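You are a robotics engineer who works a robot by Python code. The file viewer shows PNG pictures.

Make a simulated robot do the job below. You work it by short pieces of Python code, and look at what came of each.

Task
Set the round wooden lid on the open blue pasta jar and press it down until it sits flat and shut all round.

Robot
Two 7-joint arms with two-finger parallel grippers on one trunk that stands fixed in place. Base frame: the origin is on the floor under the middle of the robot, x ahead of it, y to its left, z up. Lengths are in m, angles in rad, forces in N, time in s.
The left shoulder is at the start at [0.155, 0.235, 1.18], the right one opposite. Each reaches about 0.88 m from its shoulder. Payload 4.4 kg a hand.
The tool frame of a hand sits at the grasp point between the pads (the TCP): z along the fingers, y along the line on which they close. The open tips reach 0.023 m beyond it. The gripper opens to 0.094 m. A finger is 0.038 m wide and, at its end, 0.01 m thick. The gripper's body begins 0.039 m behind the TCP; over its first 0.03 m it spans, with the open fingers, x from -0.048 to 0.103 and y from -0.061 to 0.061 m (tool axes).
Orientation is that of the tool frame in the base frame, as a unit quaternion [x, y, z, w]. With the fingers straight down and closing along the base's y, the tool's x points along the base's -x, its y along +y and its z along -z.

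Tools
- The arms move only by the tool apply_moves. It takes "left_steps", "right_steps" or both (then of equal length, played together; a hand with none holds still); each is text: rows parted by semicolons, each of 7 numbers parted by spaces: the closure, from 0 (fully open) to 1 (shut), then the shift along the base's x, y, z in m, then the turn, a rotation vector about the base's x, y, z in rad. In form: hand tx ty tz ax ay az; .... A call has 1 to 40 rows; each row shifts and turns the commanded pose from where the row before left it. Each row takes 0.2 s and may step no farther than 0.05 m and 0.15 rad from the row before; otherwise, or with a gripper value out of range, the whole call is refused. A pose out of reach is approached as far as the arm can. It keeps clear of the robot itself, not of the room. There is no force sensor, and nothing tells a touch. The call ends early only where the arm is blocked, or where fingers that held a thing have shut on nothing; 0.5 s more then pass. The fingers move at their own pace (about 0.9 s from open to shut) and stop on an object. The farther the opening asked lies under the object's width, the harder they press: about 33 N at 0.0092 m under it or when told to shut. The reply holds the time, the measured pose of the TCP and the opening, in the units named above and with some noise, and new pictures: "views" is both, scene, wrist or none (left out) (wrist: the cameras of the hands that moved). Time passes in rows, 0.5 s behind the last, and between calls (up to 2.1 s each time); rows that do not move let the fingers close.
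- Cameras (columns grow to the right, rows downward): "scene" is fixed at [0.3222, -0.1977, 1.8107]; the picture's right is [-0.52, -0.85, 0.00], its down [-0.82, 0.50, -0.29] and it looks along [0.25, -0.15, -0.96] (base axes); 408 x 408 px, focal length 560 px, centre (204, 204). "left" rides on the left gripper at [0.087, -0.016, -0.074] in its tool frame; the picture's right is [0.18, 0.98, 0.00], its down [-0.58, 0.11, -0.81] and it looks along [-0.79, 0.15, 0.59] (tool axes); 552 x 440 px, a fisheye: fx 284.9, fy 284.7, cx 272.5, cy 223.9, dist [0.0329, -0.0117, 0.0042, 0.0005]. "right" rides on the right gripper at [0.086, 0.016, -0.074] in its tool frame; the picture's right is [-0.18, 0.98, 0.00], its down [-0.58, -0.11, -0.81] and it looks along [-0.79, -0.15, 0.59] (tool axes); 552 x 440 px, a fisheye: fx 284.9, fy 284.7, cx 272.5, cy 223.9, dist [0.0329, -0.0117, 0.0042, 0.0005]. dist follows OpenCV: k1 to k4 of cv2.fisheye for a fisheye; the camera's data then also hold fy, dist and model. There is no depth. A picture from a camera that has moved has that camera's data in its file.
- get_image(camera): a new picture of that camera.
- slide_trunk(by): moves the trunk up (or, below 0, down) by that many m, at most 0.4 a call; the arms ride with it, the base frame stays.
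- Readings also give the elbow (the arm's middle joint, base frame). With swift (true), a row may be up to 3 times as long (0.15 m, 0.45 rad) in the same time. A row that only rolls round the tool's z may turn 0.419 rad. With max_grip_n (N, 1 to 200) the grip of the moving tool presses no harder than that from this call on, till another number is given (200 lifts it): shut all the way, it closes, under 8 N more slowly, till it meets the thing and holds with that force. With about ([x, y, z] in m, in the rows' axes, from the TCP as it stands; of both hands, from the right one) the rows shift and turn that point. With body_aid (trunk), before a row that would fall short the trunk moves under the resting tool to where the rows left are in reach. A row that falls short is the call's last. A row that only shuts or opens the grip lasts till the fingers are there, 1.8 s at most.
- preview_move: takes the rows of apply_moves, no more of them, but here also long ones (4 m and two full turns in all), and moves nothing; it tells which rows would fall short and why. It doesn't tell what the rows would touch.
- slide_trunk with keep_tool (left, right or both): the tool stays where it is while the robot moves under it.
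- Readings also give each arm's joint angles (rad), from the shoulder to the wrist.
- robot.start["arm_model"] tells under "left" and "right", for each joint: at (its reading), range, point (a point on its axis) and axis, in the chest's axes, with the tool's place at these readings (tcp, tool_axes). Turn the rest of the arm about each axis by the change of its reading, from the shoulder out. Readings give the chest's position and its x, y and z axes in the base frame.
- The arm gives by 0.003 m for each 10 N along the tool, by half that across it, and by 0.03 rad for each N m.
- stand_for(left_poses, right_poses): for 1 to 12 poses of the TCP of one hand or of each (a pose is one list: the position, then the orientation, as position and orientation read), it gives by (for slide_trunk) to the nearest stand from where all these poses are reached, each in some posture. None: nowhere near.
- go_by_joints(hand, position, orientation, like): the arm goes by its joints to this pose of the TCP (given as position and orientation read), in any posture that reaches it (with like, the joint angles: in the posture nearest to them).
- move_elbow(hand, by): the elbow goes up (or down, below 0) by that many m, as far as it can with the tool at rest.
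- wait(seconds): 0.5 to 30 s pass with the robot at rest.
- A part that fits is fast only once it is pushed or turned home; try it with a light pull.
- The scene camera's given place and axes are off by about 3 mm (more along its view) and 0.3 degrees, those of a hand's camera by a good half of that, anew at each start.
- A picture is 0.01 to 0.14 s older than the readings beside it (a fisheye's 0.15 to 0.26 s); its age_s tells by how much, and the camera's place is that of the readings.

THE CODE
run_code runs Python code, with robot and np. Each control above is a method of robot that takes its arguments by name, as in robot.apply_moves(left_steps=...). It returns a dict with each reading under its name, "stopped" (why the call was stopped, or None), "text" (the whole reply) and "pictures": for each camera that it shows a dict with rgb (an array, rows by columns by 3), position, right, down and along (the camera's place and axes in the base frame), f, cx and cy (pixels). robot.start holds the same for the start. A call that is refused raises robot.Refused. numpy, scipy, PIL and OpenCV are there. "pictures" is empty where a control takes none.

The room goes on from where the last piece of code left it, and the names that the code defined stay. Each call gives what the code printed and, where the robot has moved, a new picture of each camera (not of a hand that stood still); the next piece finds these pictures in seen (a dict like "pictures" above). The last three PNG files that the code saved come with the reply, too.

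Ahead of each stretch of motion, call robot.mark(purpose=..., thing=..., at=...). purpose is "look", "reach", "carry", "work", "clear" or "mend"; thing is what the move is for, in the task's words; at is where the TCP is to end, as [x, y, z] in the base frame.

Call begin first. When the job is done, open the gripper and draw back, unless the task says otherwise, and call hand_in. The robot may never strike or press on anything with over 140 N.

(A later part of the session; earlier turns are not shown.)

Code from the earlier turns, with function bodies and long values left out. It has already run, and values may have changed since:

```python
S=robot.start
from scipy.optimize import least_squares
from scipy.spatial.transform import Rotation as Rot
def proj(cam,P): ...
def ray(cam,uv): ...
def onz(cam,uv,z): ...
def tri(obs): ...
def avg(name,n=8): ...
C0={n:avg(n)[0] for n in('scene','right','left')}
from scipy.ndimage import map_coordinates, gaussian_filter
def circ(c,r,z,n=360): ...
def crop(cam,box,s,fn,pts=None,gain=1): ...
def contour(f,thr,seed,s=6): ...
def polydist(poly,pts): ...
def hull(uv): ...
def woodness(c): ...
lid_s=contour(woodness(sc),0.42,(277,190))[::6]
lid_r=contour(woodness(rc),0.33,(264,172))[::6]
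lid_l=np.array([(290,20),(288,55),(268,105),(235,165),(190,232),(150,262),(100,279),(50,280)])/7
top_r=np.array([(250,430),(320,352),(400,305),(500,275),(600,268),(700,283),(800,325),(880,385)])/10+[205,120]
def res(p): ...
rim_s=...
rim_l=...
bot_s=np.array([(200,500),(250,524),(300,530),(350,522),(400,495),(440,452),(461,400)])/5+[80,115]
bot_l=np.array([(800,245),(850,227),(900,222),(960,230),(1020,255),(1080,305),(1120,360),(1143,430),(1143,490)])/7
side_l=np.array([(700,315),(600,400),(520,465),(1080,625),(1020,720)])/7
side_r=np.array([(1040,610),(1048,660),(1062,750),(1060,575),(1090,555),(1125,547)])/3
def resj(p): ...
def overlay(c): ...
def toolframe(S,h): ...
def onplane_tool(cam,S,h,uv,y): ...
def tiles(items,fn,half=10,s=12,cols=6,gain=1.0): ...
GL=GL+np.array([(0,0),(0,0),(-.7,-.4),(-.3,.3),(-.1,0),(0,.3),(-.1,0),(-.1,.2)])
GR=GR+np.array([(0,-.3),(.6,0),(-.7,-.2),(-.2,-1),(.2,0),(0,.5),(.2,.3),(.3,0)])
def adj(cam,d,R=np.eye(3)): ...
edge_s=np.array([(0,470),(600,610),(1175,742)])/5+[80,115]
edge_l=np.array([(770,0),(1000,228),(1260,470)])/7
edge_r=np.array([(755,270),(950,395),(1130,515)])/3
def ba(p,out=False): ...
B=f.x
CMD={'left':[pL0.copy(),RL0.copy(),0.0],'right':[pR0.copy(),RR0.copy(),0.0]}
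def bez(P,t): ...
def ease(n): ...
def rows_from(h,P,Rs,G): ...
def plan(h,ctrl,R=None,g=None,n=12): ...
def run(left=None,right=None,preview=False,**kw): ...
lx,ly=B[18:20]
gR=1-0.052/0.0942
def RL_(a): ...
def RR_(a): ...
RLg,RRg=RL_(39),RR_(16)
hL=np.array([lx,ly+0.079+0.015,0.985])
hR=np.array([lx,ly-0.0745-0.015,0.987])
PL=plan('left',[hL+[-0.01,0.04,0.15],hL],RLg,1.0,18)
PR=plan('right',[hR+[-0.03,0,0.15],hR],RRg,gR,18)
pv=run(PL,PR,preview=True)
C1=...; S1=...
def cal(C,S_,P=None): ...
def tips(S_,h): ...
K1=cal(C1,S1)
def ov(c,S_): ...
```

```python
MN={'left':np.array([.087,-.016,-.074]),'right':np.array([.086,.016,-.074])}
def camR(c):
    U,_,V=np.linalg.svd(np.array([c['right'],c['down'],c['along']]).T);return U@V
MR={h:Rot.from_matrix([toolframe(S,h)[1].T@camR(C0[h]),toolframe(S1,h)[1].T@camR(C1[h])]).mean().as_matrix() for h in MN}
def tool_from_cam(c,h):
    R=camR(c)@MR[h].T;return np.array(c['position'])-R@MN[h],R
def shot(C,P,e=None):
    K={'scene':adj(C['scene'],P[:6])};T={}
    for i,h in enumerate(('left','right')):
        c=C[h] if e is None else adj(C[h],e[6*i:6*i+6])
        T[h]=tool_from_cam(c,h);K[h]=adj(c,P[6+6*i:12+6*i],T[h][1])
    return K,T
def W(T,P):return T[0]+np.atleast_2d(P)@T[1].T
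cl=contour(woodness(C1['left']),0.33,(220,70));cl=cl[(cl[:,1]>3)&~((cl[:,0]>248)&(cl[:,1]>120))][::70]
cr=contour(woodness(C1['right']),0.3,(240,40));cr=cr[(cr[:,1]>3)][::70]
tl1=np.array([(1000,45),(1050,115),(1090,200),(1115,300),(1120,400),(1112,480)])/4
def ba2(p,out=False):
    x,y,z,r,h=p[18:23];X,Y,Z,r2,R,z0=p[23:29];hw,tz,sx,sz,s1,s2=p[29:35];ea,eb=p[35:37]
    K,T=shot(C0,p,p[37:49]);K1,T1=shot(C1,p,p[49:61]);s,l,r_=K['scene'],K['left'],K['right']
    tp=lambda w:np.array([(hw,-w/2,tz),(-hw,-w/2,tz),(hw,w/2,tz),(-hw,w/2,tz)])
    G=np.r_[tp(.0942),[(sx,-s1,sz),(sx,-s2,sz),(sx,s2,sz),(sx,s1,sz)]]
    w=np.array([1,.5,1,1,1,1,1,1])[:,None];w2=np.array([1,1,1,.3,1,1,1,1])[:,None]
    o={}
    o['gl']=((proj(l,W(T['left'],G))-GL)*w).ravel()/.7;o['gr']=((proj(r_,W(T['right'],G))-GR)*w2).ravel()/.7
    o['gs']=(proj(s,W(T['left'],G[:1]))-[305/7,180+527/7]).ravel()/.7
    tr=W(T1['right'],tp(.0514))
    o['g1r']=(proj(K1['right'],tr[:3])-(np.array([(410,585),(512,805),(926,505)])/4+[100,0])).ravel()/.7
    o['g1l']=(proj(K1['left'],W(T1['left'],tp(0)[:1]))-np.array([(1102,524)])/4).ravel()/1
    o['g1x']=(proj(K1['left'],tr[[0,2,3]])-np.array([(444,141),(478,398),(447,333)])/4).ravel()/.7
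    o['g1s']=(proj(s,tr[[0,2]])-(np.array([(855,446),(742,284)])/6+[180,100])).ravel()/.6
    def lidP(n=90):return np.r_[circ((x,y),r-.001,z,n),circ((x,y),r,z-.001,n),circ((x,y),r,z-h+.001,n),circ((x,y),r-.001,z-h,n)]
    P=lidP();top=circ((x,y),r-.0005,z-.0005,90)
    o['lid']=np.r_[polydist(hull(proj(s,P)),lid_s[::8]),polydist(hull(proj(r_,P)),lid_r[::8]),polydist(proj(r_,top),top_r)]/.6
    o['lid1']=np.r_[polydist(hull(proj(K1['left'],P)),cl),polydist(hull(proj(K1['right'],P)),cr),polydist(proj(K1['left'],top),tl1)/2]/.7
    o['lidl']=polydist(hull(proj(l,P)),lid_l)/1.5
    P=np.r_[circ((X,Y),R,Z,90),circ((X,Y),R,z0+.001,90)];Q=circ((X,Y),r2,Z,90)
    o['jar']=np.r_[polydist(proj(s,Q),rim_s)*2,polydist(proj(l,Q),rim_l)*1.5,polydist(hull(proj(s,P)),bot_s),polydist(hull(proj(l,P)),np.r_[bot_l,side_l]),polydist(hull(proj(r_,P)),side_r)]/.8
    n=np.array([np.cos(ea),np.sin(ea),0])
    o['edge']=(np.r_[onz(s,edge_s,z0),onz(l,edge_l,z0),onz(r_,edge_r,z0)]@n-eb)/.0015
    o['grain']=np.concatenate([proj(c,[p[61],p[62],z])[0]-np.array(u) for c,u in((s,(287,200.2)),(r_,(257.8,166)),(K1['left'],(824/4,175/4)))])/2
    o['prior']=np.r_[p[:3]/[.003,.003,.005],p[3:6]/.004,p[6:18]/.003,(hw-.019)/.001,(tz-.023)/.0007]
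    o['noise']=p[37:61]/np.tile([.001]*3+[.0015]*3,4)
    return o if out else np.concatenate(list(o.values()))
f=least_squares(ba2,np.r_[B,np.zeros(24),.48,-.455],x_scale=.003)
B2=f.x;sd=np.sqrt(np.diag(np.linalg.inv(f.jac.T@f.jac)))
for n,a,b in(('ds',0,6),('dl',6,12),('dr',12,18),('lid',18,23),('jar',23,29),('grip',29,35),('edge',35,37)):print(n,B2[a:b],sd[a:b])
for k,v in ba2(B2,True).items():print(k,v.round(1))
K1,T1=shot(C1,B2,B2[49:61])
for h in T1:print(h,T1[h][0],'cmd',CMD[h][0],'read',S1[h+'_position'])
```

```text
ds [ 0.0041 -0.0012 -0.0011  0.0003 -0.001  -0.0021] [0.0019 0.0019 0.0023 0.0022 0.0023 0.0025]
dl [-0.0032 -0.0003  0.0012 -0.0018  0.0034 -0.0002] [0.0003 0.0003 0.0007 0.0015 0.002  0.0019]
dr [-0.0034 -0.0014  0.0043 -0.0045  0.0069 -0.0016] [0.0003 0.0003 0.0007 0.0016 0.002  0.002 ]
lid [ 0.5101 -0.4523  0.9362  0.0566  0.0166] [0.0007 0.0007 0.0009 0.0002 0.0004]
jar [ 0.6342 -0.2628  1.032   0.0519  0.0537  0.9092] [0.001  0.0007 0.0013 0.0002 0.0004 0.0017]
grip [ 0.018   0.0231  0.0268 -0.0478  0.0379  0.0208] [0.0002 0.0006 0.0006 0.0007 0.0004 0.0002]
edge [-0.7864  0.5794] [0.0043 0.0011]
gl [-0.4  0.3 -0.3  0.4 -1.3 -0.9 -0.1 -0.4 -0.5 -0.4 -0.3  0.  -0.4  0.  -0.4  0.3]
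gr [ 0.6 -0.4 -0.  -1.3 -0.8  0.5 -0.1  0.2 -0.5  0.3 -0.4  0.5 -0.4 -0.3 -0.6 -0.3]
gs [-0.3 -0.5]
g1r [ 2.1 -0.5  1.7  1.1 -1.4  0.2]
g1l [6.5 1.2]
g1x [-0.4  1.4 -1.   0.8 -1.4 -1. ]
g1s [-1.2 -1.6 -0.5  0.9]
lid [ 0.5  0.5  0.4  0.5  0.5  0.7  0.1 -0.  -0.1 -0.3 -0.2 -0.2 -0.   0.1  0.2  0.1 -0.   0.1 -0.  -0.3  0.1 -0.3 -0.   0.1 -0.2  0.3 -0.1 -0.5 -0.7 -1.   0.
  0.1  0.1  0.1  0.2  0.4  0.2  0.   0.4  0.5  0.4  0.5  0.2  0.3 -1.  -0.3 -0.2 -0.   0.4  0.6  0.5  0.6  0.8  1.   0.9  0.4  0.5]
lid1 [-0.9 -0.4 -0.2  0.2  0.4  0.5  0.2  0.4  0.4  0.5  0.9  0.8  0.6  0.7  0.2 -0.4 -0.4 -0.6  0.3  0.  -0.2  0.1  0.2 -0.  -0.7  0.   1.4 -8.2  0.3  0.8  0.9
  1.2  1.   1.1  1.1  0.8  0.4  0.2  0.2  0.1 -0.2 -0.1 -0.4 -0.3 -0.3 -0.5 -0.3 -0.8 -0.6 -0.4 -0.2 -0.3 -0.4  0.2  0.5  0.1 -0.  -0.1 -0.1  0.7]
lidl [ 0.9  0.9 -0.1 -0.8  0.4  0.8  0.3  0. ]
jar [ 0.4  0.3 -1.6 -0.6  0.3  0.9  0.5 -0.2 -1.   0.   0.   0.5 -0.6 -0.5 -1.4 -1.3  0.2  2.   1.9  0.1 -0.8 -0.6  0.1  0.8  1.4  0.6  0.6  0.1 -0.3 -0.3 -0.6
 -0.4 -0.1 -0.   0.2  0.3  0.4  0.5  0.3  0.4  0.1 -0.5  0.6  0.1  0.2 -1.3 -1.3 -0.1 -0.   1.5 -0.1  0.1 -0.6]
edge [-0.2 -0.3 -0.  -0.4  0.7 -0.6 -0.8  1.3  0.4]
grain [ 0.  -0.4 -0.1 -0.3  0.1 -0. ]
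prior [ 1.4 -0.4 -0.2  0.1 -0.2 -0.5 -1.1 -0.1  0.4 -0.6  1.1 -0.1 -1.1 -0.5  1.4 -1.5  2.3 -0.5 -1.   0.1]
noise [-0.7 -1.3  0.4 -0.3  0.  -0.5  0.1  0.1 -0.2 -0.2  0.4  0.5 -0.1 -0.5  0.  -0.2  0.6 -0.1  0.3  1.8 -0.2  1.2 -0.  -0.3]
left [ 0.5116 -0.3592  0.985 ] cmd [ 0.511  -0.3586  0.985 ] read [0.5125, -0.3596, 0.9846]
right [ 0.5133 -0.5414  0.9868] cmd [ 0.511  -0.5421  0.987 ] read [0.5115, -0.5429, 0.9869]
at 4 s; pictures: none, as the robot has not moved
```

```python
def ba2r(p):
    o=ba2(p,True);o['g1l']=o['g1l'][1:];o['lid1']=np.delete(o['lid1'],27);return np.concatenate(list(o.values()))
f=least_squares(ba2r,B2,x_scale=.003)
B2=f.x;sd=np.sqrt(np.diag(np.linalg.inv(f.jac.T@f.jac)))
for n,a,b in(('ds',0,6),('dl',6,12),('dr',12,18),('lid',18,23),('jar',23,29),('grip',29,35),('edge',35,37)):print(n,B2[a:b],sd[a:b])
o=ba2(B2,True);print(o['noise'].round(1),o['g1r'].round(1),o['lid1'].round(1))
K1,T1=shot(C1,B2,B2[49:61])
for h in T1:print(h,T1[h][0],'cmd',CMD[h][0],'read',S1[h+'_position'])
# outline of the shut left fingers in the plane x=+0.018 of the tool
c=K1['left'];p,R=T1['left'];o_=R.T@(c['position']-p)
d=ray(c,np.array([(1002,655),(1014,610),(1028,555),(1040,530),(1060,522),(1102,524),(1165,533),(1200,542),(1220,565),(1232,620),(1238,680),(1268,692)])/4)@R
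print((o_+d*((.0175-o_[0])/d[:,0])[:,None]))
```

```text
ds [ 0.0036 -0.0011 -0.0004 -0.     -0.0016 -0.002 ] [0.0019 0.0019 0.0023 0.0022 0.0023 0.0025]
dl [-0.0033 -0.0006  0.0013 -0.0016  0.0026 -0.0007] [0.0003 0.0003 0.0007 0.0015 0.002  0.0019]
dr [-0.0034 -0.0011  0.0045 -0.0028  0.0055 -0.001 ] [0.0003 0.0003 0.0007 0.0016 0.002  0.002 ]
lid [ 0.5104 -0.4525  0.9364  0.0567  0.0165] [0.0007 0.0007 0.0009 0.0002 0.0004]
jar [ 0.6345 -0.2629  1.0321  0.0519  0.0537  0.9093] [0.001  0.0007 0.0013 0.0002 0.0004 0.0017]
grip [ 0.0181  0.023   0.0258 -0.0473  0.0386  0.0212] [0.0002 0.0006 0.0006 0.0007 0.0004 0.0002]
edge [-0.7866  0.5798] [0.0043 0.0011]
[-0.7 -1.2  0.4 -0.3  0.1 -0.5 -0.2  0.2 -0.1 -0.1  0.5  0.5 -0.1 -0.3  0.1 -0.1  0.5 -0.2  0.6  1.4 -0.4  0.7 -0.2 -0.2] [ 1.5 -0.6  1.4  1.2 -1.6  0.2] [-1.1 -0.6 -0.3  0.1  0.3  0.4  0.1  0.3  0.4  0.4  0.8  0.7  0.5  0.6  0.1 -0.6 -0.6 -0.6  0.3  0.  -0.2  0.1  0.3  0.  -0.7  0.   1.4 -9.9 -1.3 -0.6 -0.4
  0.   0.1  0.4  0.6  0.5  0.2  0.1  0.2  0.2 -0.   0.2 -0.   0.1  0.1 -0.1  0.1 -0.4 -0.3 -0.2 -0.1 -0.3 -0.5 -0.2  0.5  0.  -0.1 -0.2 -0.2  0.6]
left [ 0.5116 -0.3591  0.9851] cmd [ 0.511  -0.3586  0.985 ] read [0.5125, -0.3596, 0.9846]
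right [ 0.5136 -0.5419  0.9866] cmd [ 0.511  -0.5421  0.987 ] read [0.5115, -0.5429, 0.9869]
[[ 0.0175 -0.0119  0.0018]
 [ 0.0175 -0.0112  0.0081]
 [ 0.0175 -0.0102  0.0167]
 [ 0.0175 -0.0092  0.0212]
 [ 0.0175 -0.0072  0.0231]
 [ 0.0175 -0.0029  0.0238]
 [ 0.0175  0.0036  0.024 ]
 [ 0.0175  0.0073  0.0235]
 [ 0.0175  0.0091  0.02  ]
 [ 0.0175  0.0096  0.0114]
 [ 0.0175  0.0094  0.0029]
 [ 0.0175  0.0121  0.0019]]
at 4 s; pictures: none, as the robot has not moved
```

```python
LID=B2[18:23];JAR=B2[23:29]
gL_=np.array([0.5098,-0.3754-0.003+0.0005,0.9385]);gR_=np.array([0.5085,-0.5267+0.003,0.9442])
PL=plan('left',[gL_+[0,.014,.004],gL_+[0,.016,-.002],gL_+[0,.008,0],gL_],n=12)
PR=plan('right',[gR_+[0,-.014,.004],gR_+[0,-.016,-.002],gR_+[0,-.008,0],gR_],n=12)
print(bez([CMD['left'][0],gL_+[0,.014,.004],gL_+[0,.016,-.002],gL_+[0,.008,0],gL_],ease(12))-gL_)
pv=run(PL,PR,preview=True)
def grab(n=6):
    C={k:avg(k,n)[0] for k in('scene','right','left')};K,T=shot(C,B2)
    for h in T:print(h,'cam-derived',T[h][0],'-cmd',T[h][0]-CMD[h][0],Rot.from_matrix(T[h][1]@CMD[h][1].T).as_rotvec())
    return C,K,T
if 'every row' in pv['text']:
    S2=run(PL,PR);C2,K2,T2=grab()
    crop(K2['left'],(0,0,400,260),4,'a.png',overlay(K2['left']))
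    crop(K2['right'],(0,0,480,260),3,'b.png',overlay(K2['right']))
    crop(K2['scene'],(180,100,390,290),5,'c.png',overlay(K2['scene']),gain=1.3)
```

```text
[[ 0.0011  0.0189  0.0432]
 [ 0.0009  0.0179  0.0351]
 [ 0.0006  0.0168  0.0249]
 [ 0.0004  0.0157  0.0152]
 [ 0.0002  0.0144  0.0078]
 [ 0.0001  0.0127  0.0032]
 [ 0.      0.0105  0.0008]
 [ 0.      0.0077 -0.    ]
 [ 0.      0.0049 -0.0001]
 [ 0.      0.0024 -0.    ]
 [ 0.      0.0006 -0.    ]
 [ 0.      0.      0.    ]]
every row is in reach
time: 6.8
left_position: [0.5107, -0.3752, 0.9387]
left_orientation: [0.001, 0.944, -0.331, -0.001]
left_width: 0.0
left_joint angles: [1.756, -0.033, -1.321, 1.196, -1.785, 0.833, -1.56]
left_elbow: [0.4837, 0.0719, 1.0937]
right_position: [0.509, -0.5273, 0.9447]
right_orientation: [0.702, 0.698, 0.099, -0.097]
right_width: 0.0518
right_joint angles: [-0.923, 1.962, 0.75, 1.719, -0.969, 1.005, -1.564]
right_elbow: [0.206, -0.5931, 1.2715]
left joints allow a turn about the tool's z of: [1.396, -2.443]
right joints allow a turn about the tool's z of: [4.538, -1.396]
trunk travel left (down, up): [-0.17, 0.218]
chest position: [0.1076, -0.0001, 1.163]
chest axes: [[0.9528, 0.0, -0.3037], [0.0, 1.0, 0.0], [0.3037, 0.0, 0.9528]] 
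stopped None
left meas-cmd [0.0009 0.0027 0.0002] [ 0.0062  0.0012 -0.0026]
right meas-cmd [ 0.0005 -0.0036  0.0005] [-0.0011 -0.002  -0.006 ]
left cam-derived [ 0.512  -0.3758  0.9395] -cmd [0.0022 0.0021 0.001 ] [ 0.0065  0.0024 -0.0045]
right cam-derived [ 0.5093 -0.5267  0.945 ] -cmd [ 0.0008 -0.003   0.0008] [-0.003  -0.0016 -0.0069]
at 7 s; pictures: scene, right, left, a.png, b.png, c.png
```

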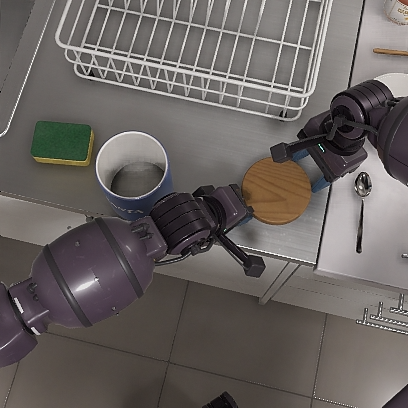

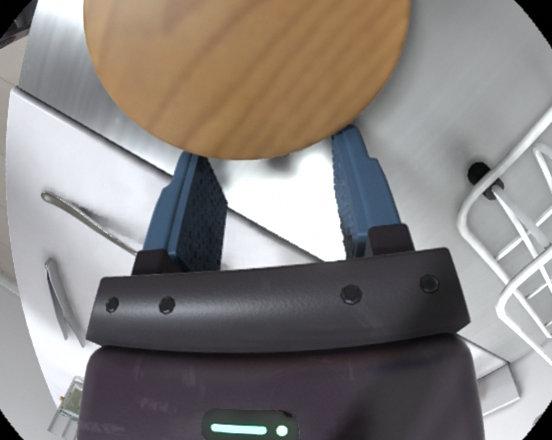

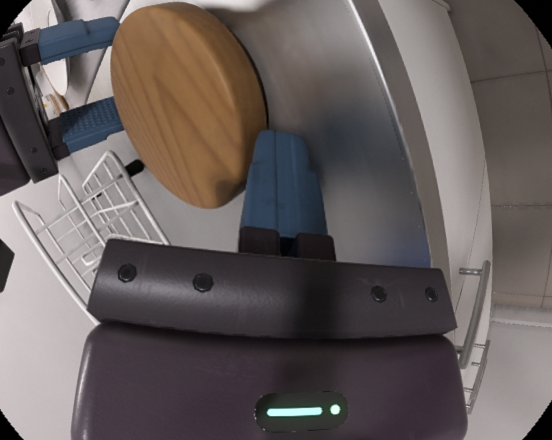

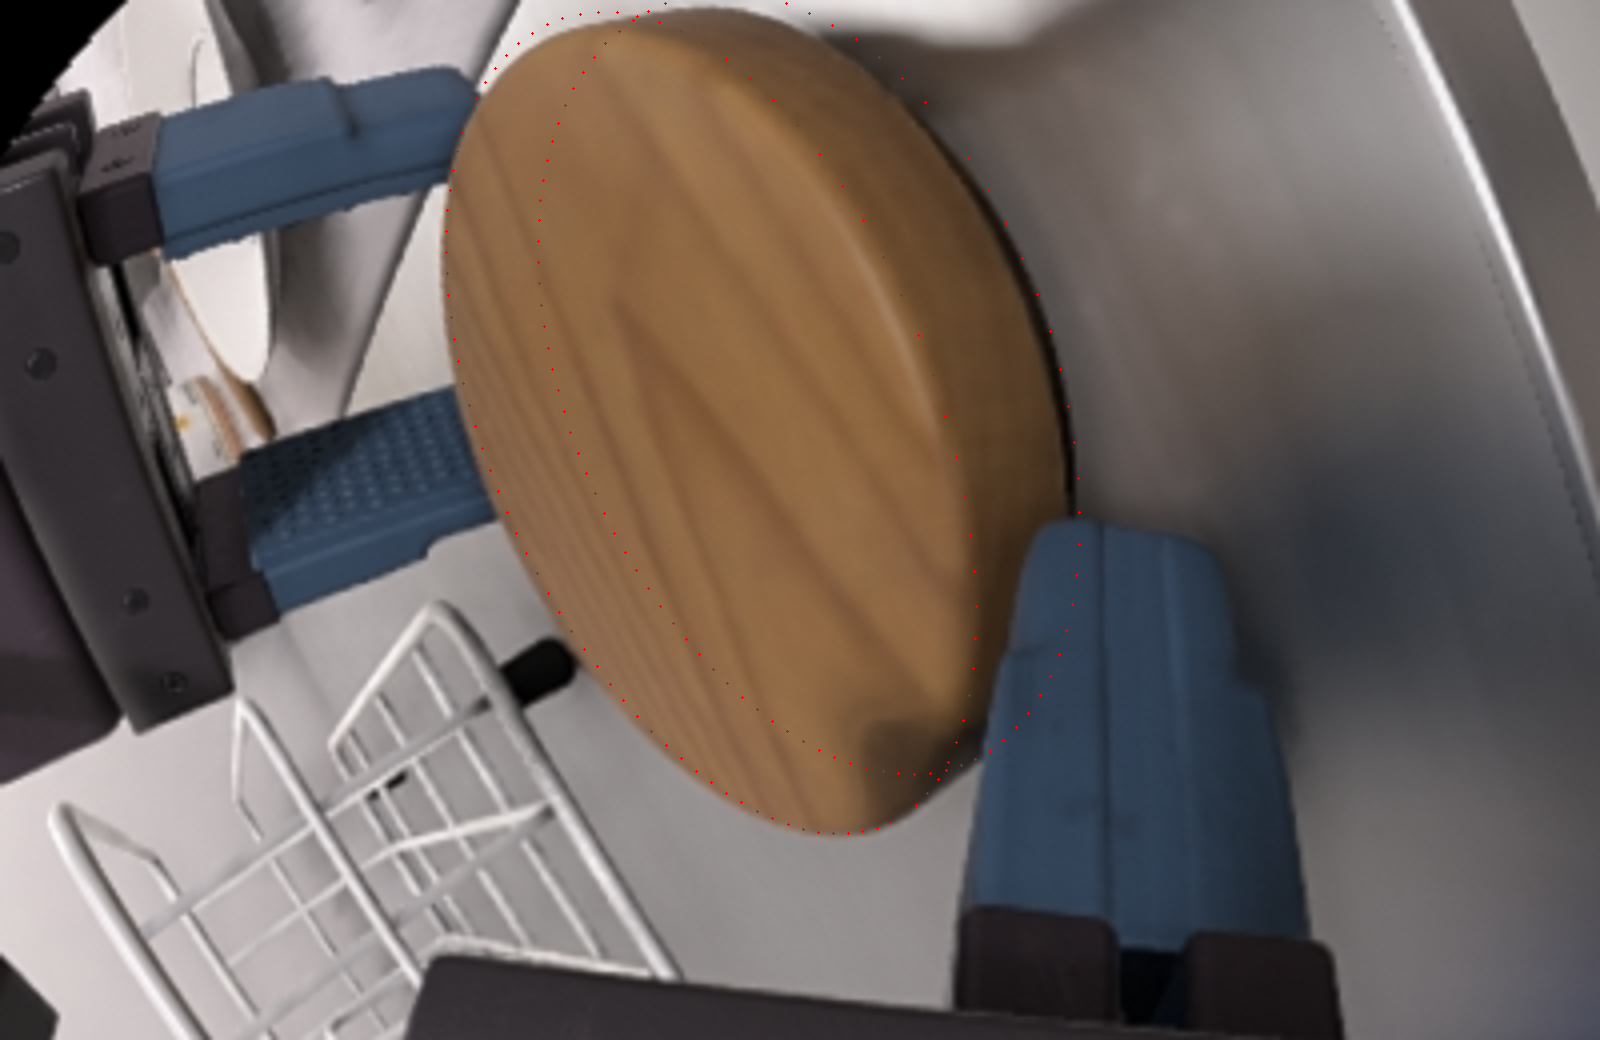

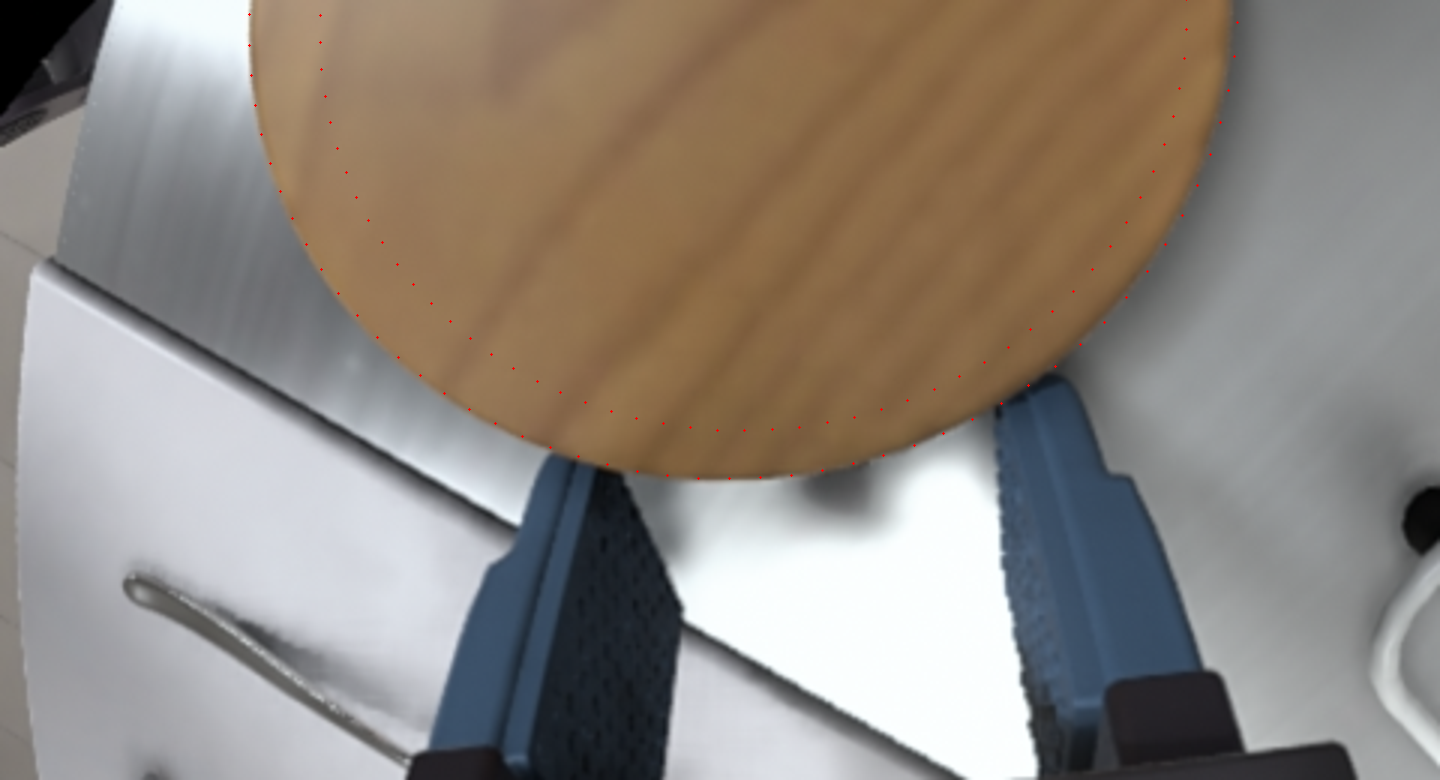

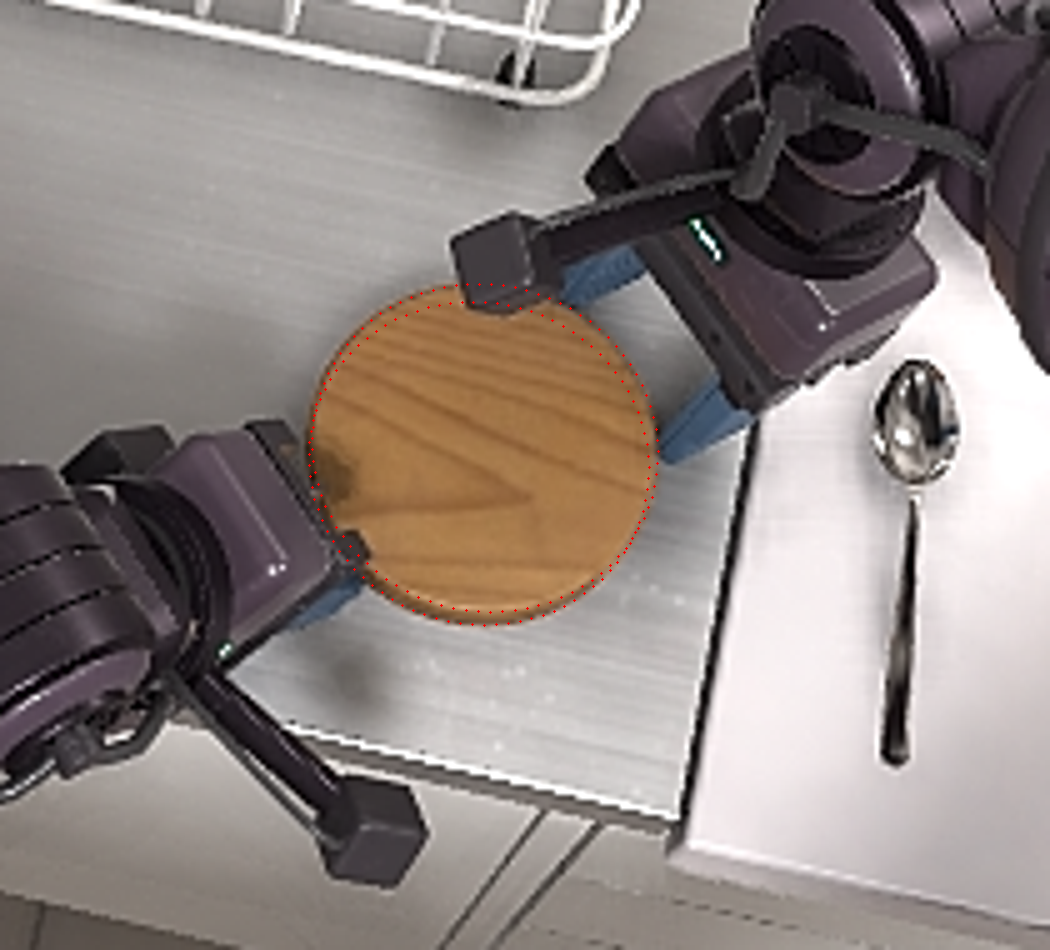

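```python
def both(D,**kw):
    D=np.array(D);n=len(D)
    a=[rows_from(h,CMD[h][0]+D,[CMD[h][1]]*n,[CMD[h][2]]*n) for h in('left','right')]
    return run(*a,**kw)
dxy=JAR[:2]-LID[:2]
full=np.r_[bez([(0,0,0),(0,0,.15)],ease(8)),bez([(0,0,.15),(*dxy,.15)],ease(12)),bez([(*dxy,.15),(*dxy,.11)],ease(4))]
pv=both(full,preview=True)
if 'every row' in pv['text']:
    robot.mark(purpose='carry',thing='round wooden lid',at=[float(v) for v in CMD['right'][0]+[*dxy,.115]])
    S3=both(bez([(0,0,0),(0,0,.035)],ease(6)));C3,K3,T3=grab()
```

```text
every row is in reach
time: 8.4
left_position: [0.5109, -0.375, 0.9736]
left_orientation: [0.001, 0.944, -0.331, -0.001]
left_width: 0.0
left_joint angles: [1.806, -0.016, -1.286, 1.222, -1.759, 0.873, -1.543]
left_elbow: [0.4865, 0.0719, 1.1137]
right_position: [0.5086, -0.5273, 0.9819]
right_orientation: [0.702, 0.698, 0.099, -0.096]
right_width: 0.052
right_joint angles: [-0.846, 1.902, 0.798, 1.735, -1.014, 1.127, -1.511]
right_elbow: [0.1871, -0.5971, 1.2664]
left joints allow a turn about the tool's z of: [1.396, -2.967]
right joints allow a turn about the tool's z of: [4.363, -1.396]
trunk travel left (down, up): [-0.17, 0.218]
chest position: [0.1077, -0.0001, 1.163]
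chest axes: [[0.9527, 0.0, -0.3038], [0.0, 1.0, 0.0], [0.3038, 0.0, 0.9527]] 
stopped None
left meas-cmd [0.0011 0.0029 0.0001] [ 0.0062  0.0012 -0.0026]
right meas-cmd [ 0.0001 -0.0036  0.0027] [-0.0025 -0.0034 -0.0062]
left cam-derived [ 0.5108 -0.3756  0.9728] -cmd [ 0.001   0.0023 -0.0007] [ 0.008   0.001  -0.0057]
right cam-derived [ 0.5109 -0.5275  0.9808] -cmd [ 0.0024 -0.0038  0.0016] [-0.0021 -0.0025 -0.0083]
at 8 s; pictures: scene, right, left
```

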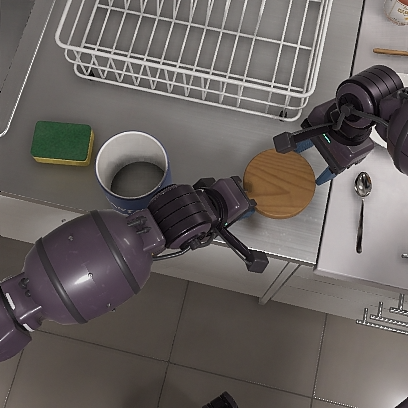

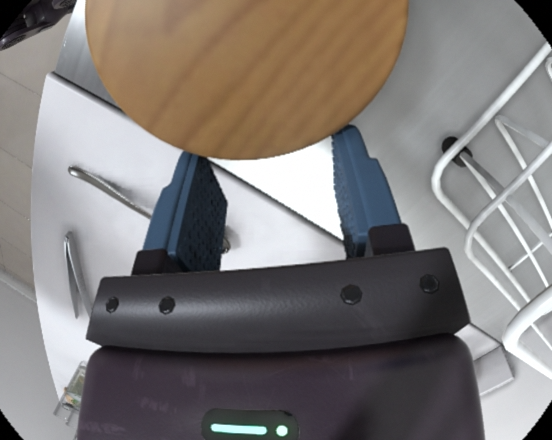

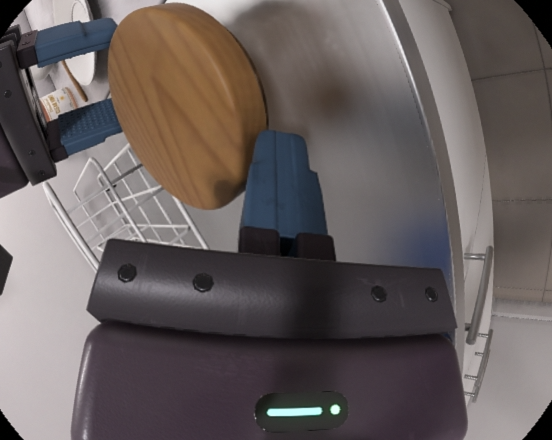

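```python
ctrl=[(0,0,0),(0,0,.11),(0,0,.13),(*(dxy*.3),.125),(*(dxy*.9),.125),(*dxy,.108)]
tt=np.linspace(0,1,400);Pp=bez(ctrl,tt);sl=np.r_[0,np.cumsum(np.linalg.norm(np.diff(Pp,axis=0),axis=1))]
D=bez(ctrl,np.interp(ease(22)*sl[-1],sl,tt))
print(np.c_[np.linalg.norm(D[:,:2],axis=1),D[:,2]+.035+.91-1.032].T)
pv=both(D,preview=True)
if 'every row' in pv['text']:
    S4=both(D);C4,K4,T4=grab()
    LID0=B2[18:23].copy();LID=LID0+[*dxy,.143,0,0]
    crop(K4['left'],(0,0,552,300),3,'a.png',overlay(K4['left']))
    crop(K4['scene'],(60,80,220,240),7,'c.png',overlay(K4['scene']),gain=1.3)
```

```text
[[ 0.      0.      0.      0.0001  0.0005  0.0015  0.0043  0.0115  0.0262  0.0462  0.0677  0.0895  0.111   0.1317  0.1514  0.1696  0.1859  0.2     0.2115
   0.2199  0.225   0.2266]
 [-0.0851 -0.0795 -0.0707 -0.059  -0.0447 -0.0284 -0.0104  0.0079  0.0222  0.0301  0.0337  0.0353  0.0356  0.0351  0.0341  0.0327  0.031   0.029   0.0267
   0.0243  0.0221  0.021 ]]
every row is in reach
time: 13.1
left_position: [0.6355, -0.1855, 1.0813]
left_orientation: [0.0, 0.944, -0.331, -0.001]
left_width: 0.0
left_joint angles: [1.766, 0.461, -1.086, 1.468, -1.511, 1.086, -1.813]
left_elbow: [0.5288, 0.2424, 1.151]
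right_position: [0.6345, -0.3372, 1.087]
right_orientation: [0.702, 0.699, 0.097, -0.098]
right_width: 0.0518
right_joint angles: [-0.73, 2.363, 0.916, 1.621, -0.798, 1.148, -1.197]
right_elbow: [0.322, -0.5042, 1.3334]
left joints allow a turn about the tool's z of: [1.047, -6.283]
right joints allow a turn about the tool's z of: [4.363, -1.92]
trunk travel left (down, up): [-0.17, 0.218]
chest position: [0.1078, -0.0001, 1.163]
chest axes: [[0.9527, 0.0, -0.3039], [0.0, 1.0, 0.0], [0.3039, 0.0, 0.9527]] 
stopped None
left meas-cmd [ 0.0016  0.0028 -0.0002] [ 0.0062  0.0019 -0.0007]
right meas-cmd [ 0.0019 -0.0031 -0.0002] [-0.0027  0.002  -0.004 ]
left cam-derived [ 0.6356 -0.185   1.0806] -cmd [ 0.0017  0.0033 -0.0009] [ 0.0082  0.0031 -0.0034]
right cam-derived [ 0.6351 -0.3375  1.0882] -cmd [ 0.0025 -0.0035  0.001 ] [-0.0027  0.0026 -0.0052]
at 13 s; pictures: scene, right, left, a.png, c.png
```

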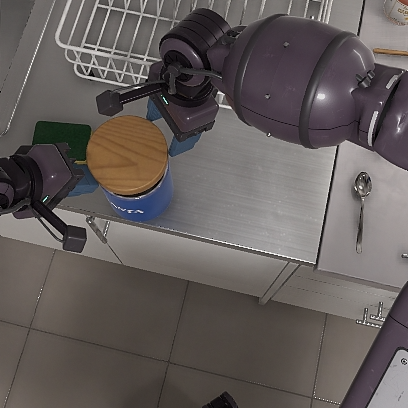

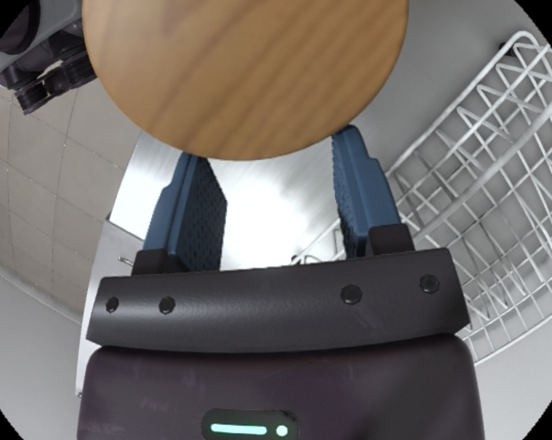

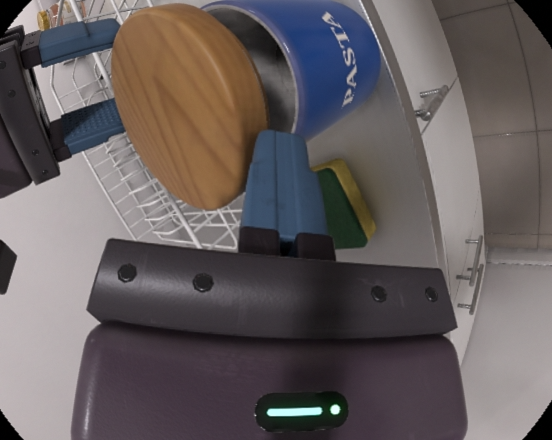

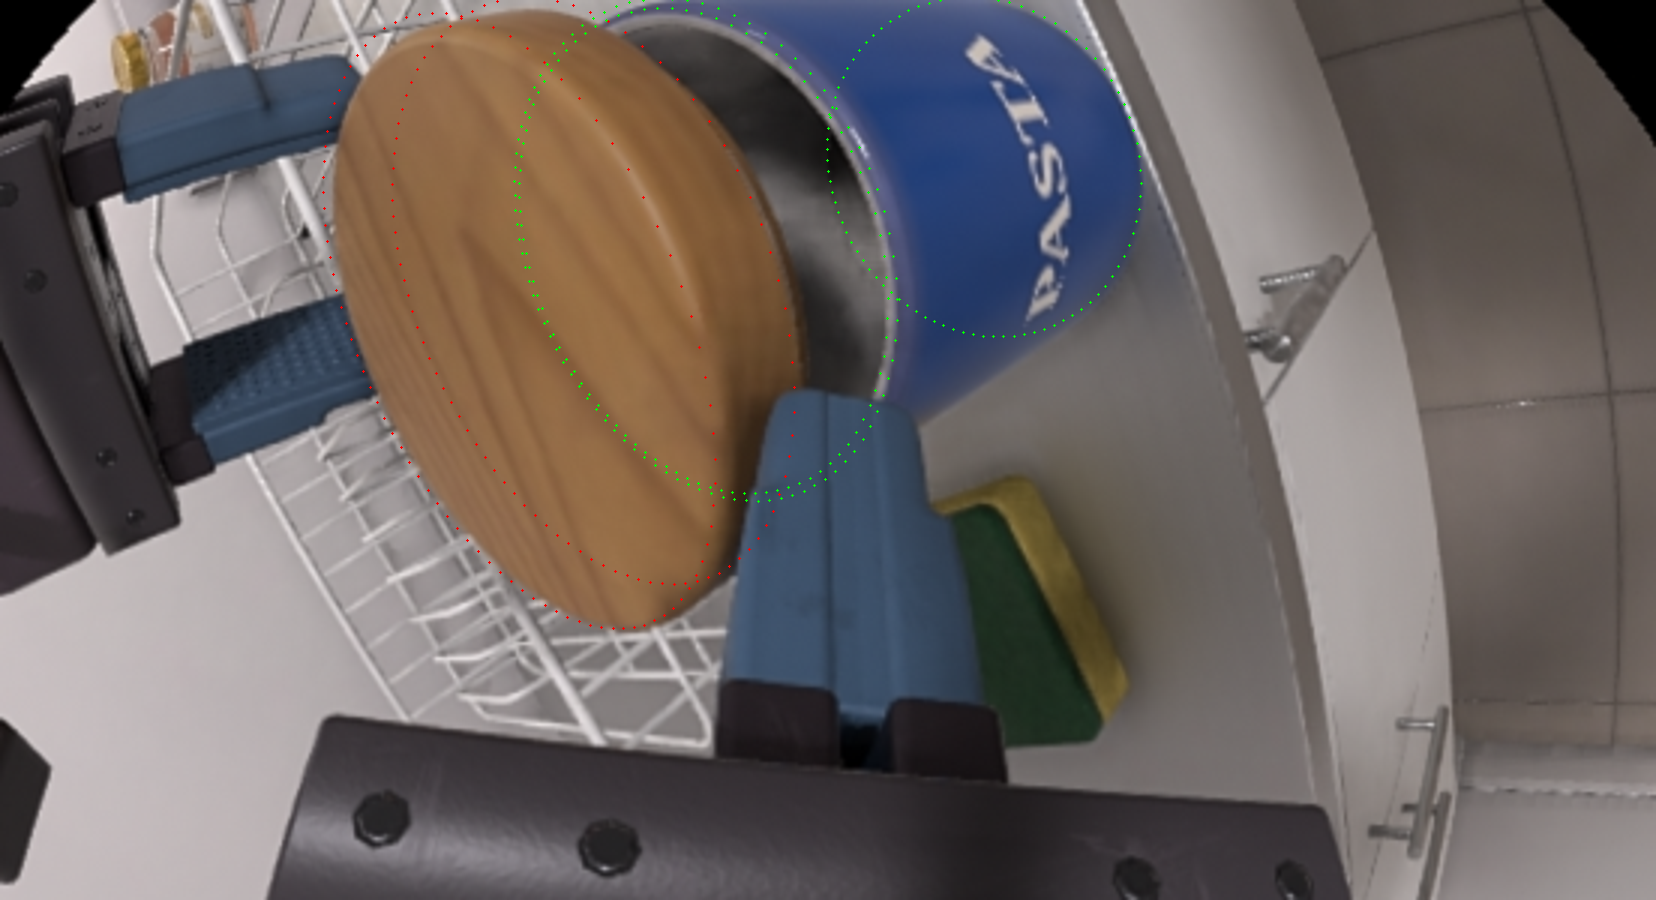

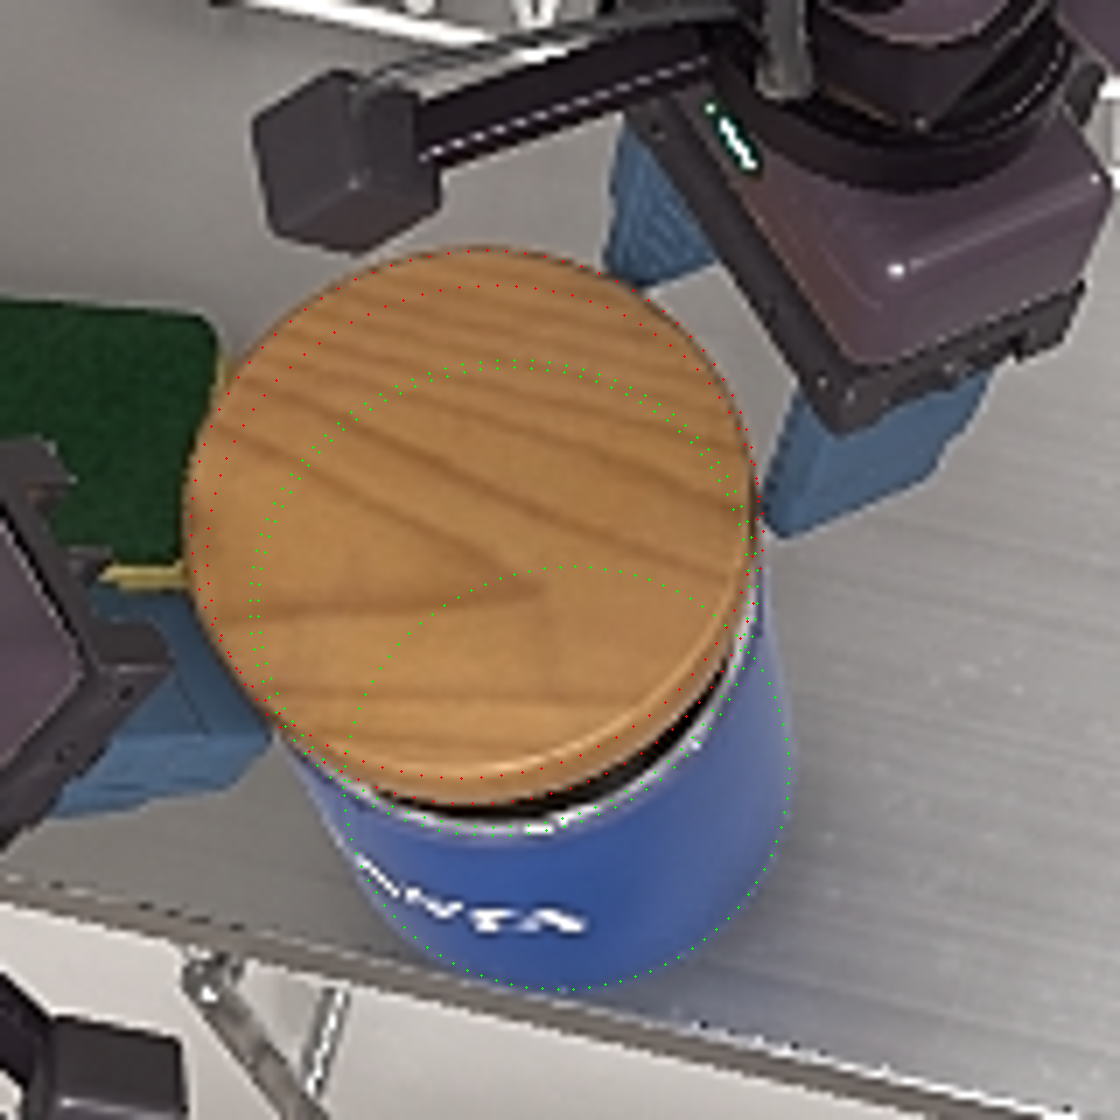

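```python
def samp(im,P):return map_coordinates(im,[P[...,1]-.5,P[...,0]-.5],order=3,mode='nearest')
def ridge(cam,curve,keep,span=4):
    g=np.array(cam['rgb'],float)[...,:2].mean(2);t=np.roll(curve,-1,0)-np.roll(curve,1,0);n=np.c_[t[:,1],-t[:,0]];n/=np.linalg.norm(n,axis=1)[:,None]
    s=np.linspace(-span,span,81);v=samp(g,curve[:,None]+s[None,:,None]*n[:,None]);P=curve+s[v.argmax(1)][:,None]*n
    return P[keep(P)]
Q=circ(JAR[:2],JAR[3],JAR[2],72)
rim4=ridge(C4['left'],proj(K4['left'],Q),lambda P:(P[:,0]>207)&(P[:,1]<128)&(P[:,1]>2)&(P[:,0]>200+P[:,1]*.55),5)
l4=contour(woodness(C4['left']),0.33,(180,90));l4=l4[~((l4[:,0]>240)&(l4[:,1]>120))&~((l4[:,0]>225)&(l4[:,1]<130))][::70]
r4=contour(woodness(C4['right']),0.33,(240,40));r4=r4[(r4[:,1]>4)][::90]
s4=contour(woodness(C4['scene']),0.42,(128,155));s4=s4[~((s4[:,0]<92)&(s4[:,1]>128)&(s4[:,1]<172))][::30]
t4=np.array([(530,62),(580,110),(625,175),(665,245),(692,310)])/3
bot4=np.array([(1040,9),(1090,48),(1125,110),(1141,180),(1132,245),(1100,300),(1040,345),(980,385),(935,415)])/3
def lidpts(q,r,h,n=90):
    P=np.r_[circ((0,0),r-.001,0,n),circ((0,0),r,-.001,n),circ((0,0),r,-h+.001,n),circ((0,0),r-.001,-h,n)]
    R=Rot.from_rotvec([q[3],q[4],0]).as_matrix();return P@R.T+q[:3],circ((0,0),r-.0005,-.0005,n)@R.T+q[:3]
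l2=contour(woodness(C2['left']),0.33,(180,90));l2=l2[~((l2[:,0]>240)&(l2[:,1]>120))&~((l2[:,0]>205)&(l2[:,1]<130))&~((l2[:,0]<150)&(l2[:,1]>155))][::70]
r2_=contour(woodness(C2['right']),0.33,(240,40));r2_=r2_[(r2_[:,1]>4)][::90]
def ba4(p,out=False):
    base=ba2r(p[:63]);K,T=shot(C4,p,p[63:75]);q=p[75:80];r,h=p[21:23];X,Y,Z,r2,R,z0=p[23:29]
    P,top=lidpts(q,r,h);o={}
    o['l']=polydist(hull(proj(K['left'],P)),l4)/.6;o['r']=polydist(hull(proj(K['right'],P)),r4)/.6;o['s']=polydist(hull(proj(K['scene'],P)),s4)/.5
    o['t']=polydist(proj(K['left'],top),t4)/1.5
    o['rim']=polydist(proj(K['left'],circ((X,Y),r2,Z,120)),rim4)/.7
    o['bot']=polydist(hull(proj(K['left'],np.r_[circ((X,Y),R,Z,90),circ((X,Y),R,z0+.001,90)])),bot4)/1.2
    o['noise']=np.r_[p[63:75],p[80:92]]/np.tile([.001]*3+[.0015]*3,4)
    K,T=shot(C2,p,p[80:92]);P,_=lidpts(np.r_[p[92:94],p[20],0,0],r,h)
    o['l2']=np.r_[polydist(hull(proj(K['left'],P)),l2)/.6,polydist(hull(proj(K['right'],P)),r2_)/.6,(p[92:94]-p[18:20])/.0007]
    return o if out else np.r_[base,np.concatenate(list(o.values()))]
f=least_squares(ba4,np.r_[B2,np.zeros(12),LID[:3],0,0,np.zeros(12),B2[18:20]],x_scale=.003,loss='soft_l1',max_nfev=25)
B4=f.x;cov=np.linalg.inv(f.jac.T@f.jac);sd=np.sqrt(np.diag(cov))
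for n,a,b in(('ds',0,6),('dl',6,12),('dr',12,18),('lid',18,23),('jar',23,29),('now',75,80)):print(n,B4[a:b],sd[a:b])
for k,v in ba4(B4,True).items():print(k,v.round(1))
A=np.zeros((3,len(B4)));A[:,75:78]=np.eye(3);A[:,23:26]=-np.eye(3);print('rel',A@B4,np.sqrt(np.diag(A@cov@A.T)))
K4,T4=shot(C4,B4,B4[63:75]);P,_=lidpts(B4[75:80],*B4[21:23])
crop(K4['left'],(90,0,400,230),5,'a.png',[((255,0,0),np.r_[l4,rim4,bot4]),((0,255,0),proj(K4['left'],circ(B4[23:25],B4[26],B4[25],90)))])
```

```text
ds [ 0.0082 -0.0009 -0.0023 -0.0014  0.0028 -0.0025] [0.0028 0.0021 0.0023 0.0023 0.0033 0.0028]
dl [-0.0032 -0.0005  0.0011 -0.0013  0.0033  0.0008] [0.0004 0.0003 0.0007 0.0016 0.0024 0.002 ]
dr [-0.0036 -0.001   0.0042 -0.0027  0.0091  0.0001] [0.0004 0.0003 0.0007 0.0019 0.0029 0.0021]
lid [ 0.5105 -0.4531  0.9364  0.0566  0.0175] [0.0006 0.0006 0.0008 0.0002 0.0004]
jar [ 0.6347 -0.2636  1.0316  0.0518  0.0543  0.9096] [0.0008 0.0007 0.001  0.0002 0.0004 0.0015]
now [ 0.6353 -0.2631  1.079  -0.007  -0.0018] [0.0007 0.0007 0.0009 0.005  0.0046]
l [-0.2  0.3  0.4  0.  -0.6 -0.3 -0.2  0.3 -0.1  0.3  0.5  0.1 -0.2 -0.2 -0.1 -0.3 -0.5 -0.4 -0.6 -0.   0.2  0.  -0.1  0.1 -0.  -0.5  0.9  0.5 -0.3 -0.5]
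r [   5.     6.     6.5    8.2    7.9    4.5    3.3    2.8    2.6    1.9    1.6    0.9    1.5    1.4   -0.2   -0.5   -0.9   -0.6   -0.8   -0.6   -1.1   -0.8
   -0.    -0.5   -0.5    0.1    0.1    0.2    0.5    0.9    1.  -112.7 -116.  -107.5  -94.1  -70.9  -50.8  -29.7   -6.8   -2.    -0.5   -0.4]
s [ 0.8  0.4  0.5  0.5  0.7  1.1  0.8  4.3  0.1 -0.8 -0.5 -1.1 -0.6 -0.7 -1.9  2.5  3.4  3.3  3.4  2.8  2.6  2.   0.7  2.9  2.   2.2  1.7 -2.  -2.1 -2.2 -1.1
 -0.8  0.  -0.2 -0.2 -0.   0.2  0.1 -0.5  0.5  0.2 -0.1  0.7]
t [-0.7 -1.3 -1.9 -1.4 -1. ]
rim [ 0.2  0.5  0.1 -0.5 -0.3  0.1  0.2  0.2  0.2  5.6  0.4 -0.2 -0.5 -0.6 -1.3 -0.2 -0.2 -0.2 -0.  -0.1 -0.2  7.2]
bot [ 2.2  1.5 -0.1 -0.1  0.1  0.4  0.5  0.4  0.3]
noise [-1.4 -0.4  0.9 -1.1 -0.9 -0.2  0.2  0.9 -0.1  0.5  0.  -0.  -2.   1.1 -0.5  0.4  0.3 -0.1  0.7 -0.3 -0.   0.2 -0.1 -0. ]
l2 [  -1.3   -0.6    1.2    0.8   -0.5   -0.2   -0.    -0.4   -0.1   -0.1    0.1    0.2    0.4    0.7    0.4    0.     0.1    0.1   -0.2   -0.4   -0.4   -0.1
    0.1    1.1   -3.1    0.4   -0.5    0.5    0.7    1.1    1.3    1.5    1.8    1.7    1.5    1.3    0.5    0.3   -0.1    0.5    0.4    0.1   -0.8   -0.8
   -0.5   -0.3   -0.8   -1.4   -0.5   -0.2   -0.4   -0.3   -0.1   -0.1    0.7    0.6    0.9    0.9 -103.   -82.6  -71.8  -52.6  -44.3   -7.7    0.2   -0.3]
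rel [0.0006 0.0005 0.0474] [0.0003 0.0004 0.0007]
at 13 s; pictures: a.png
```

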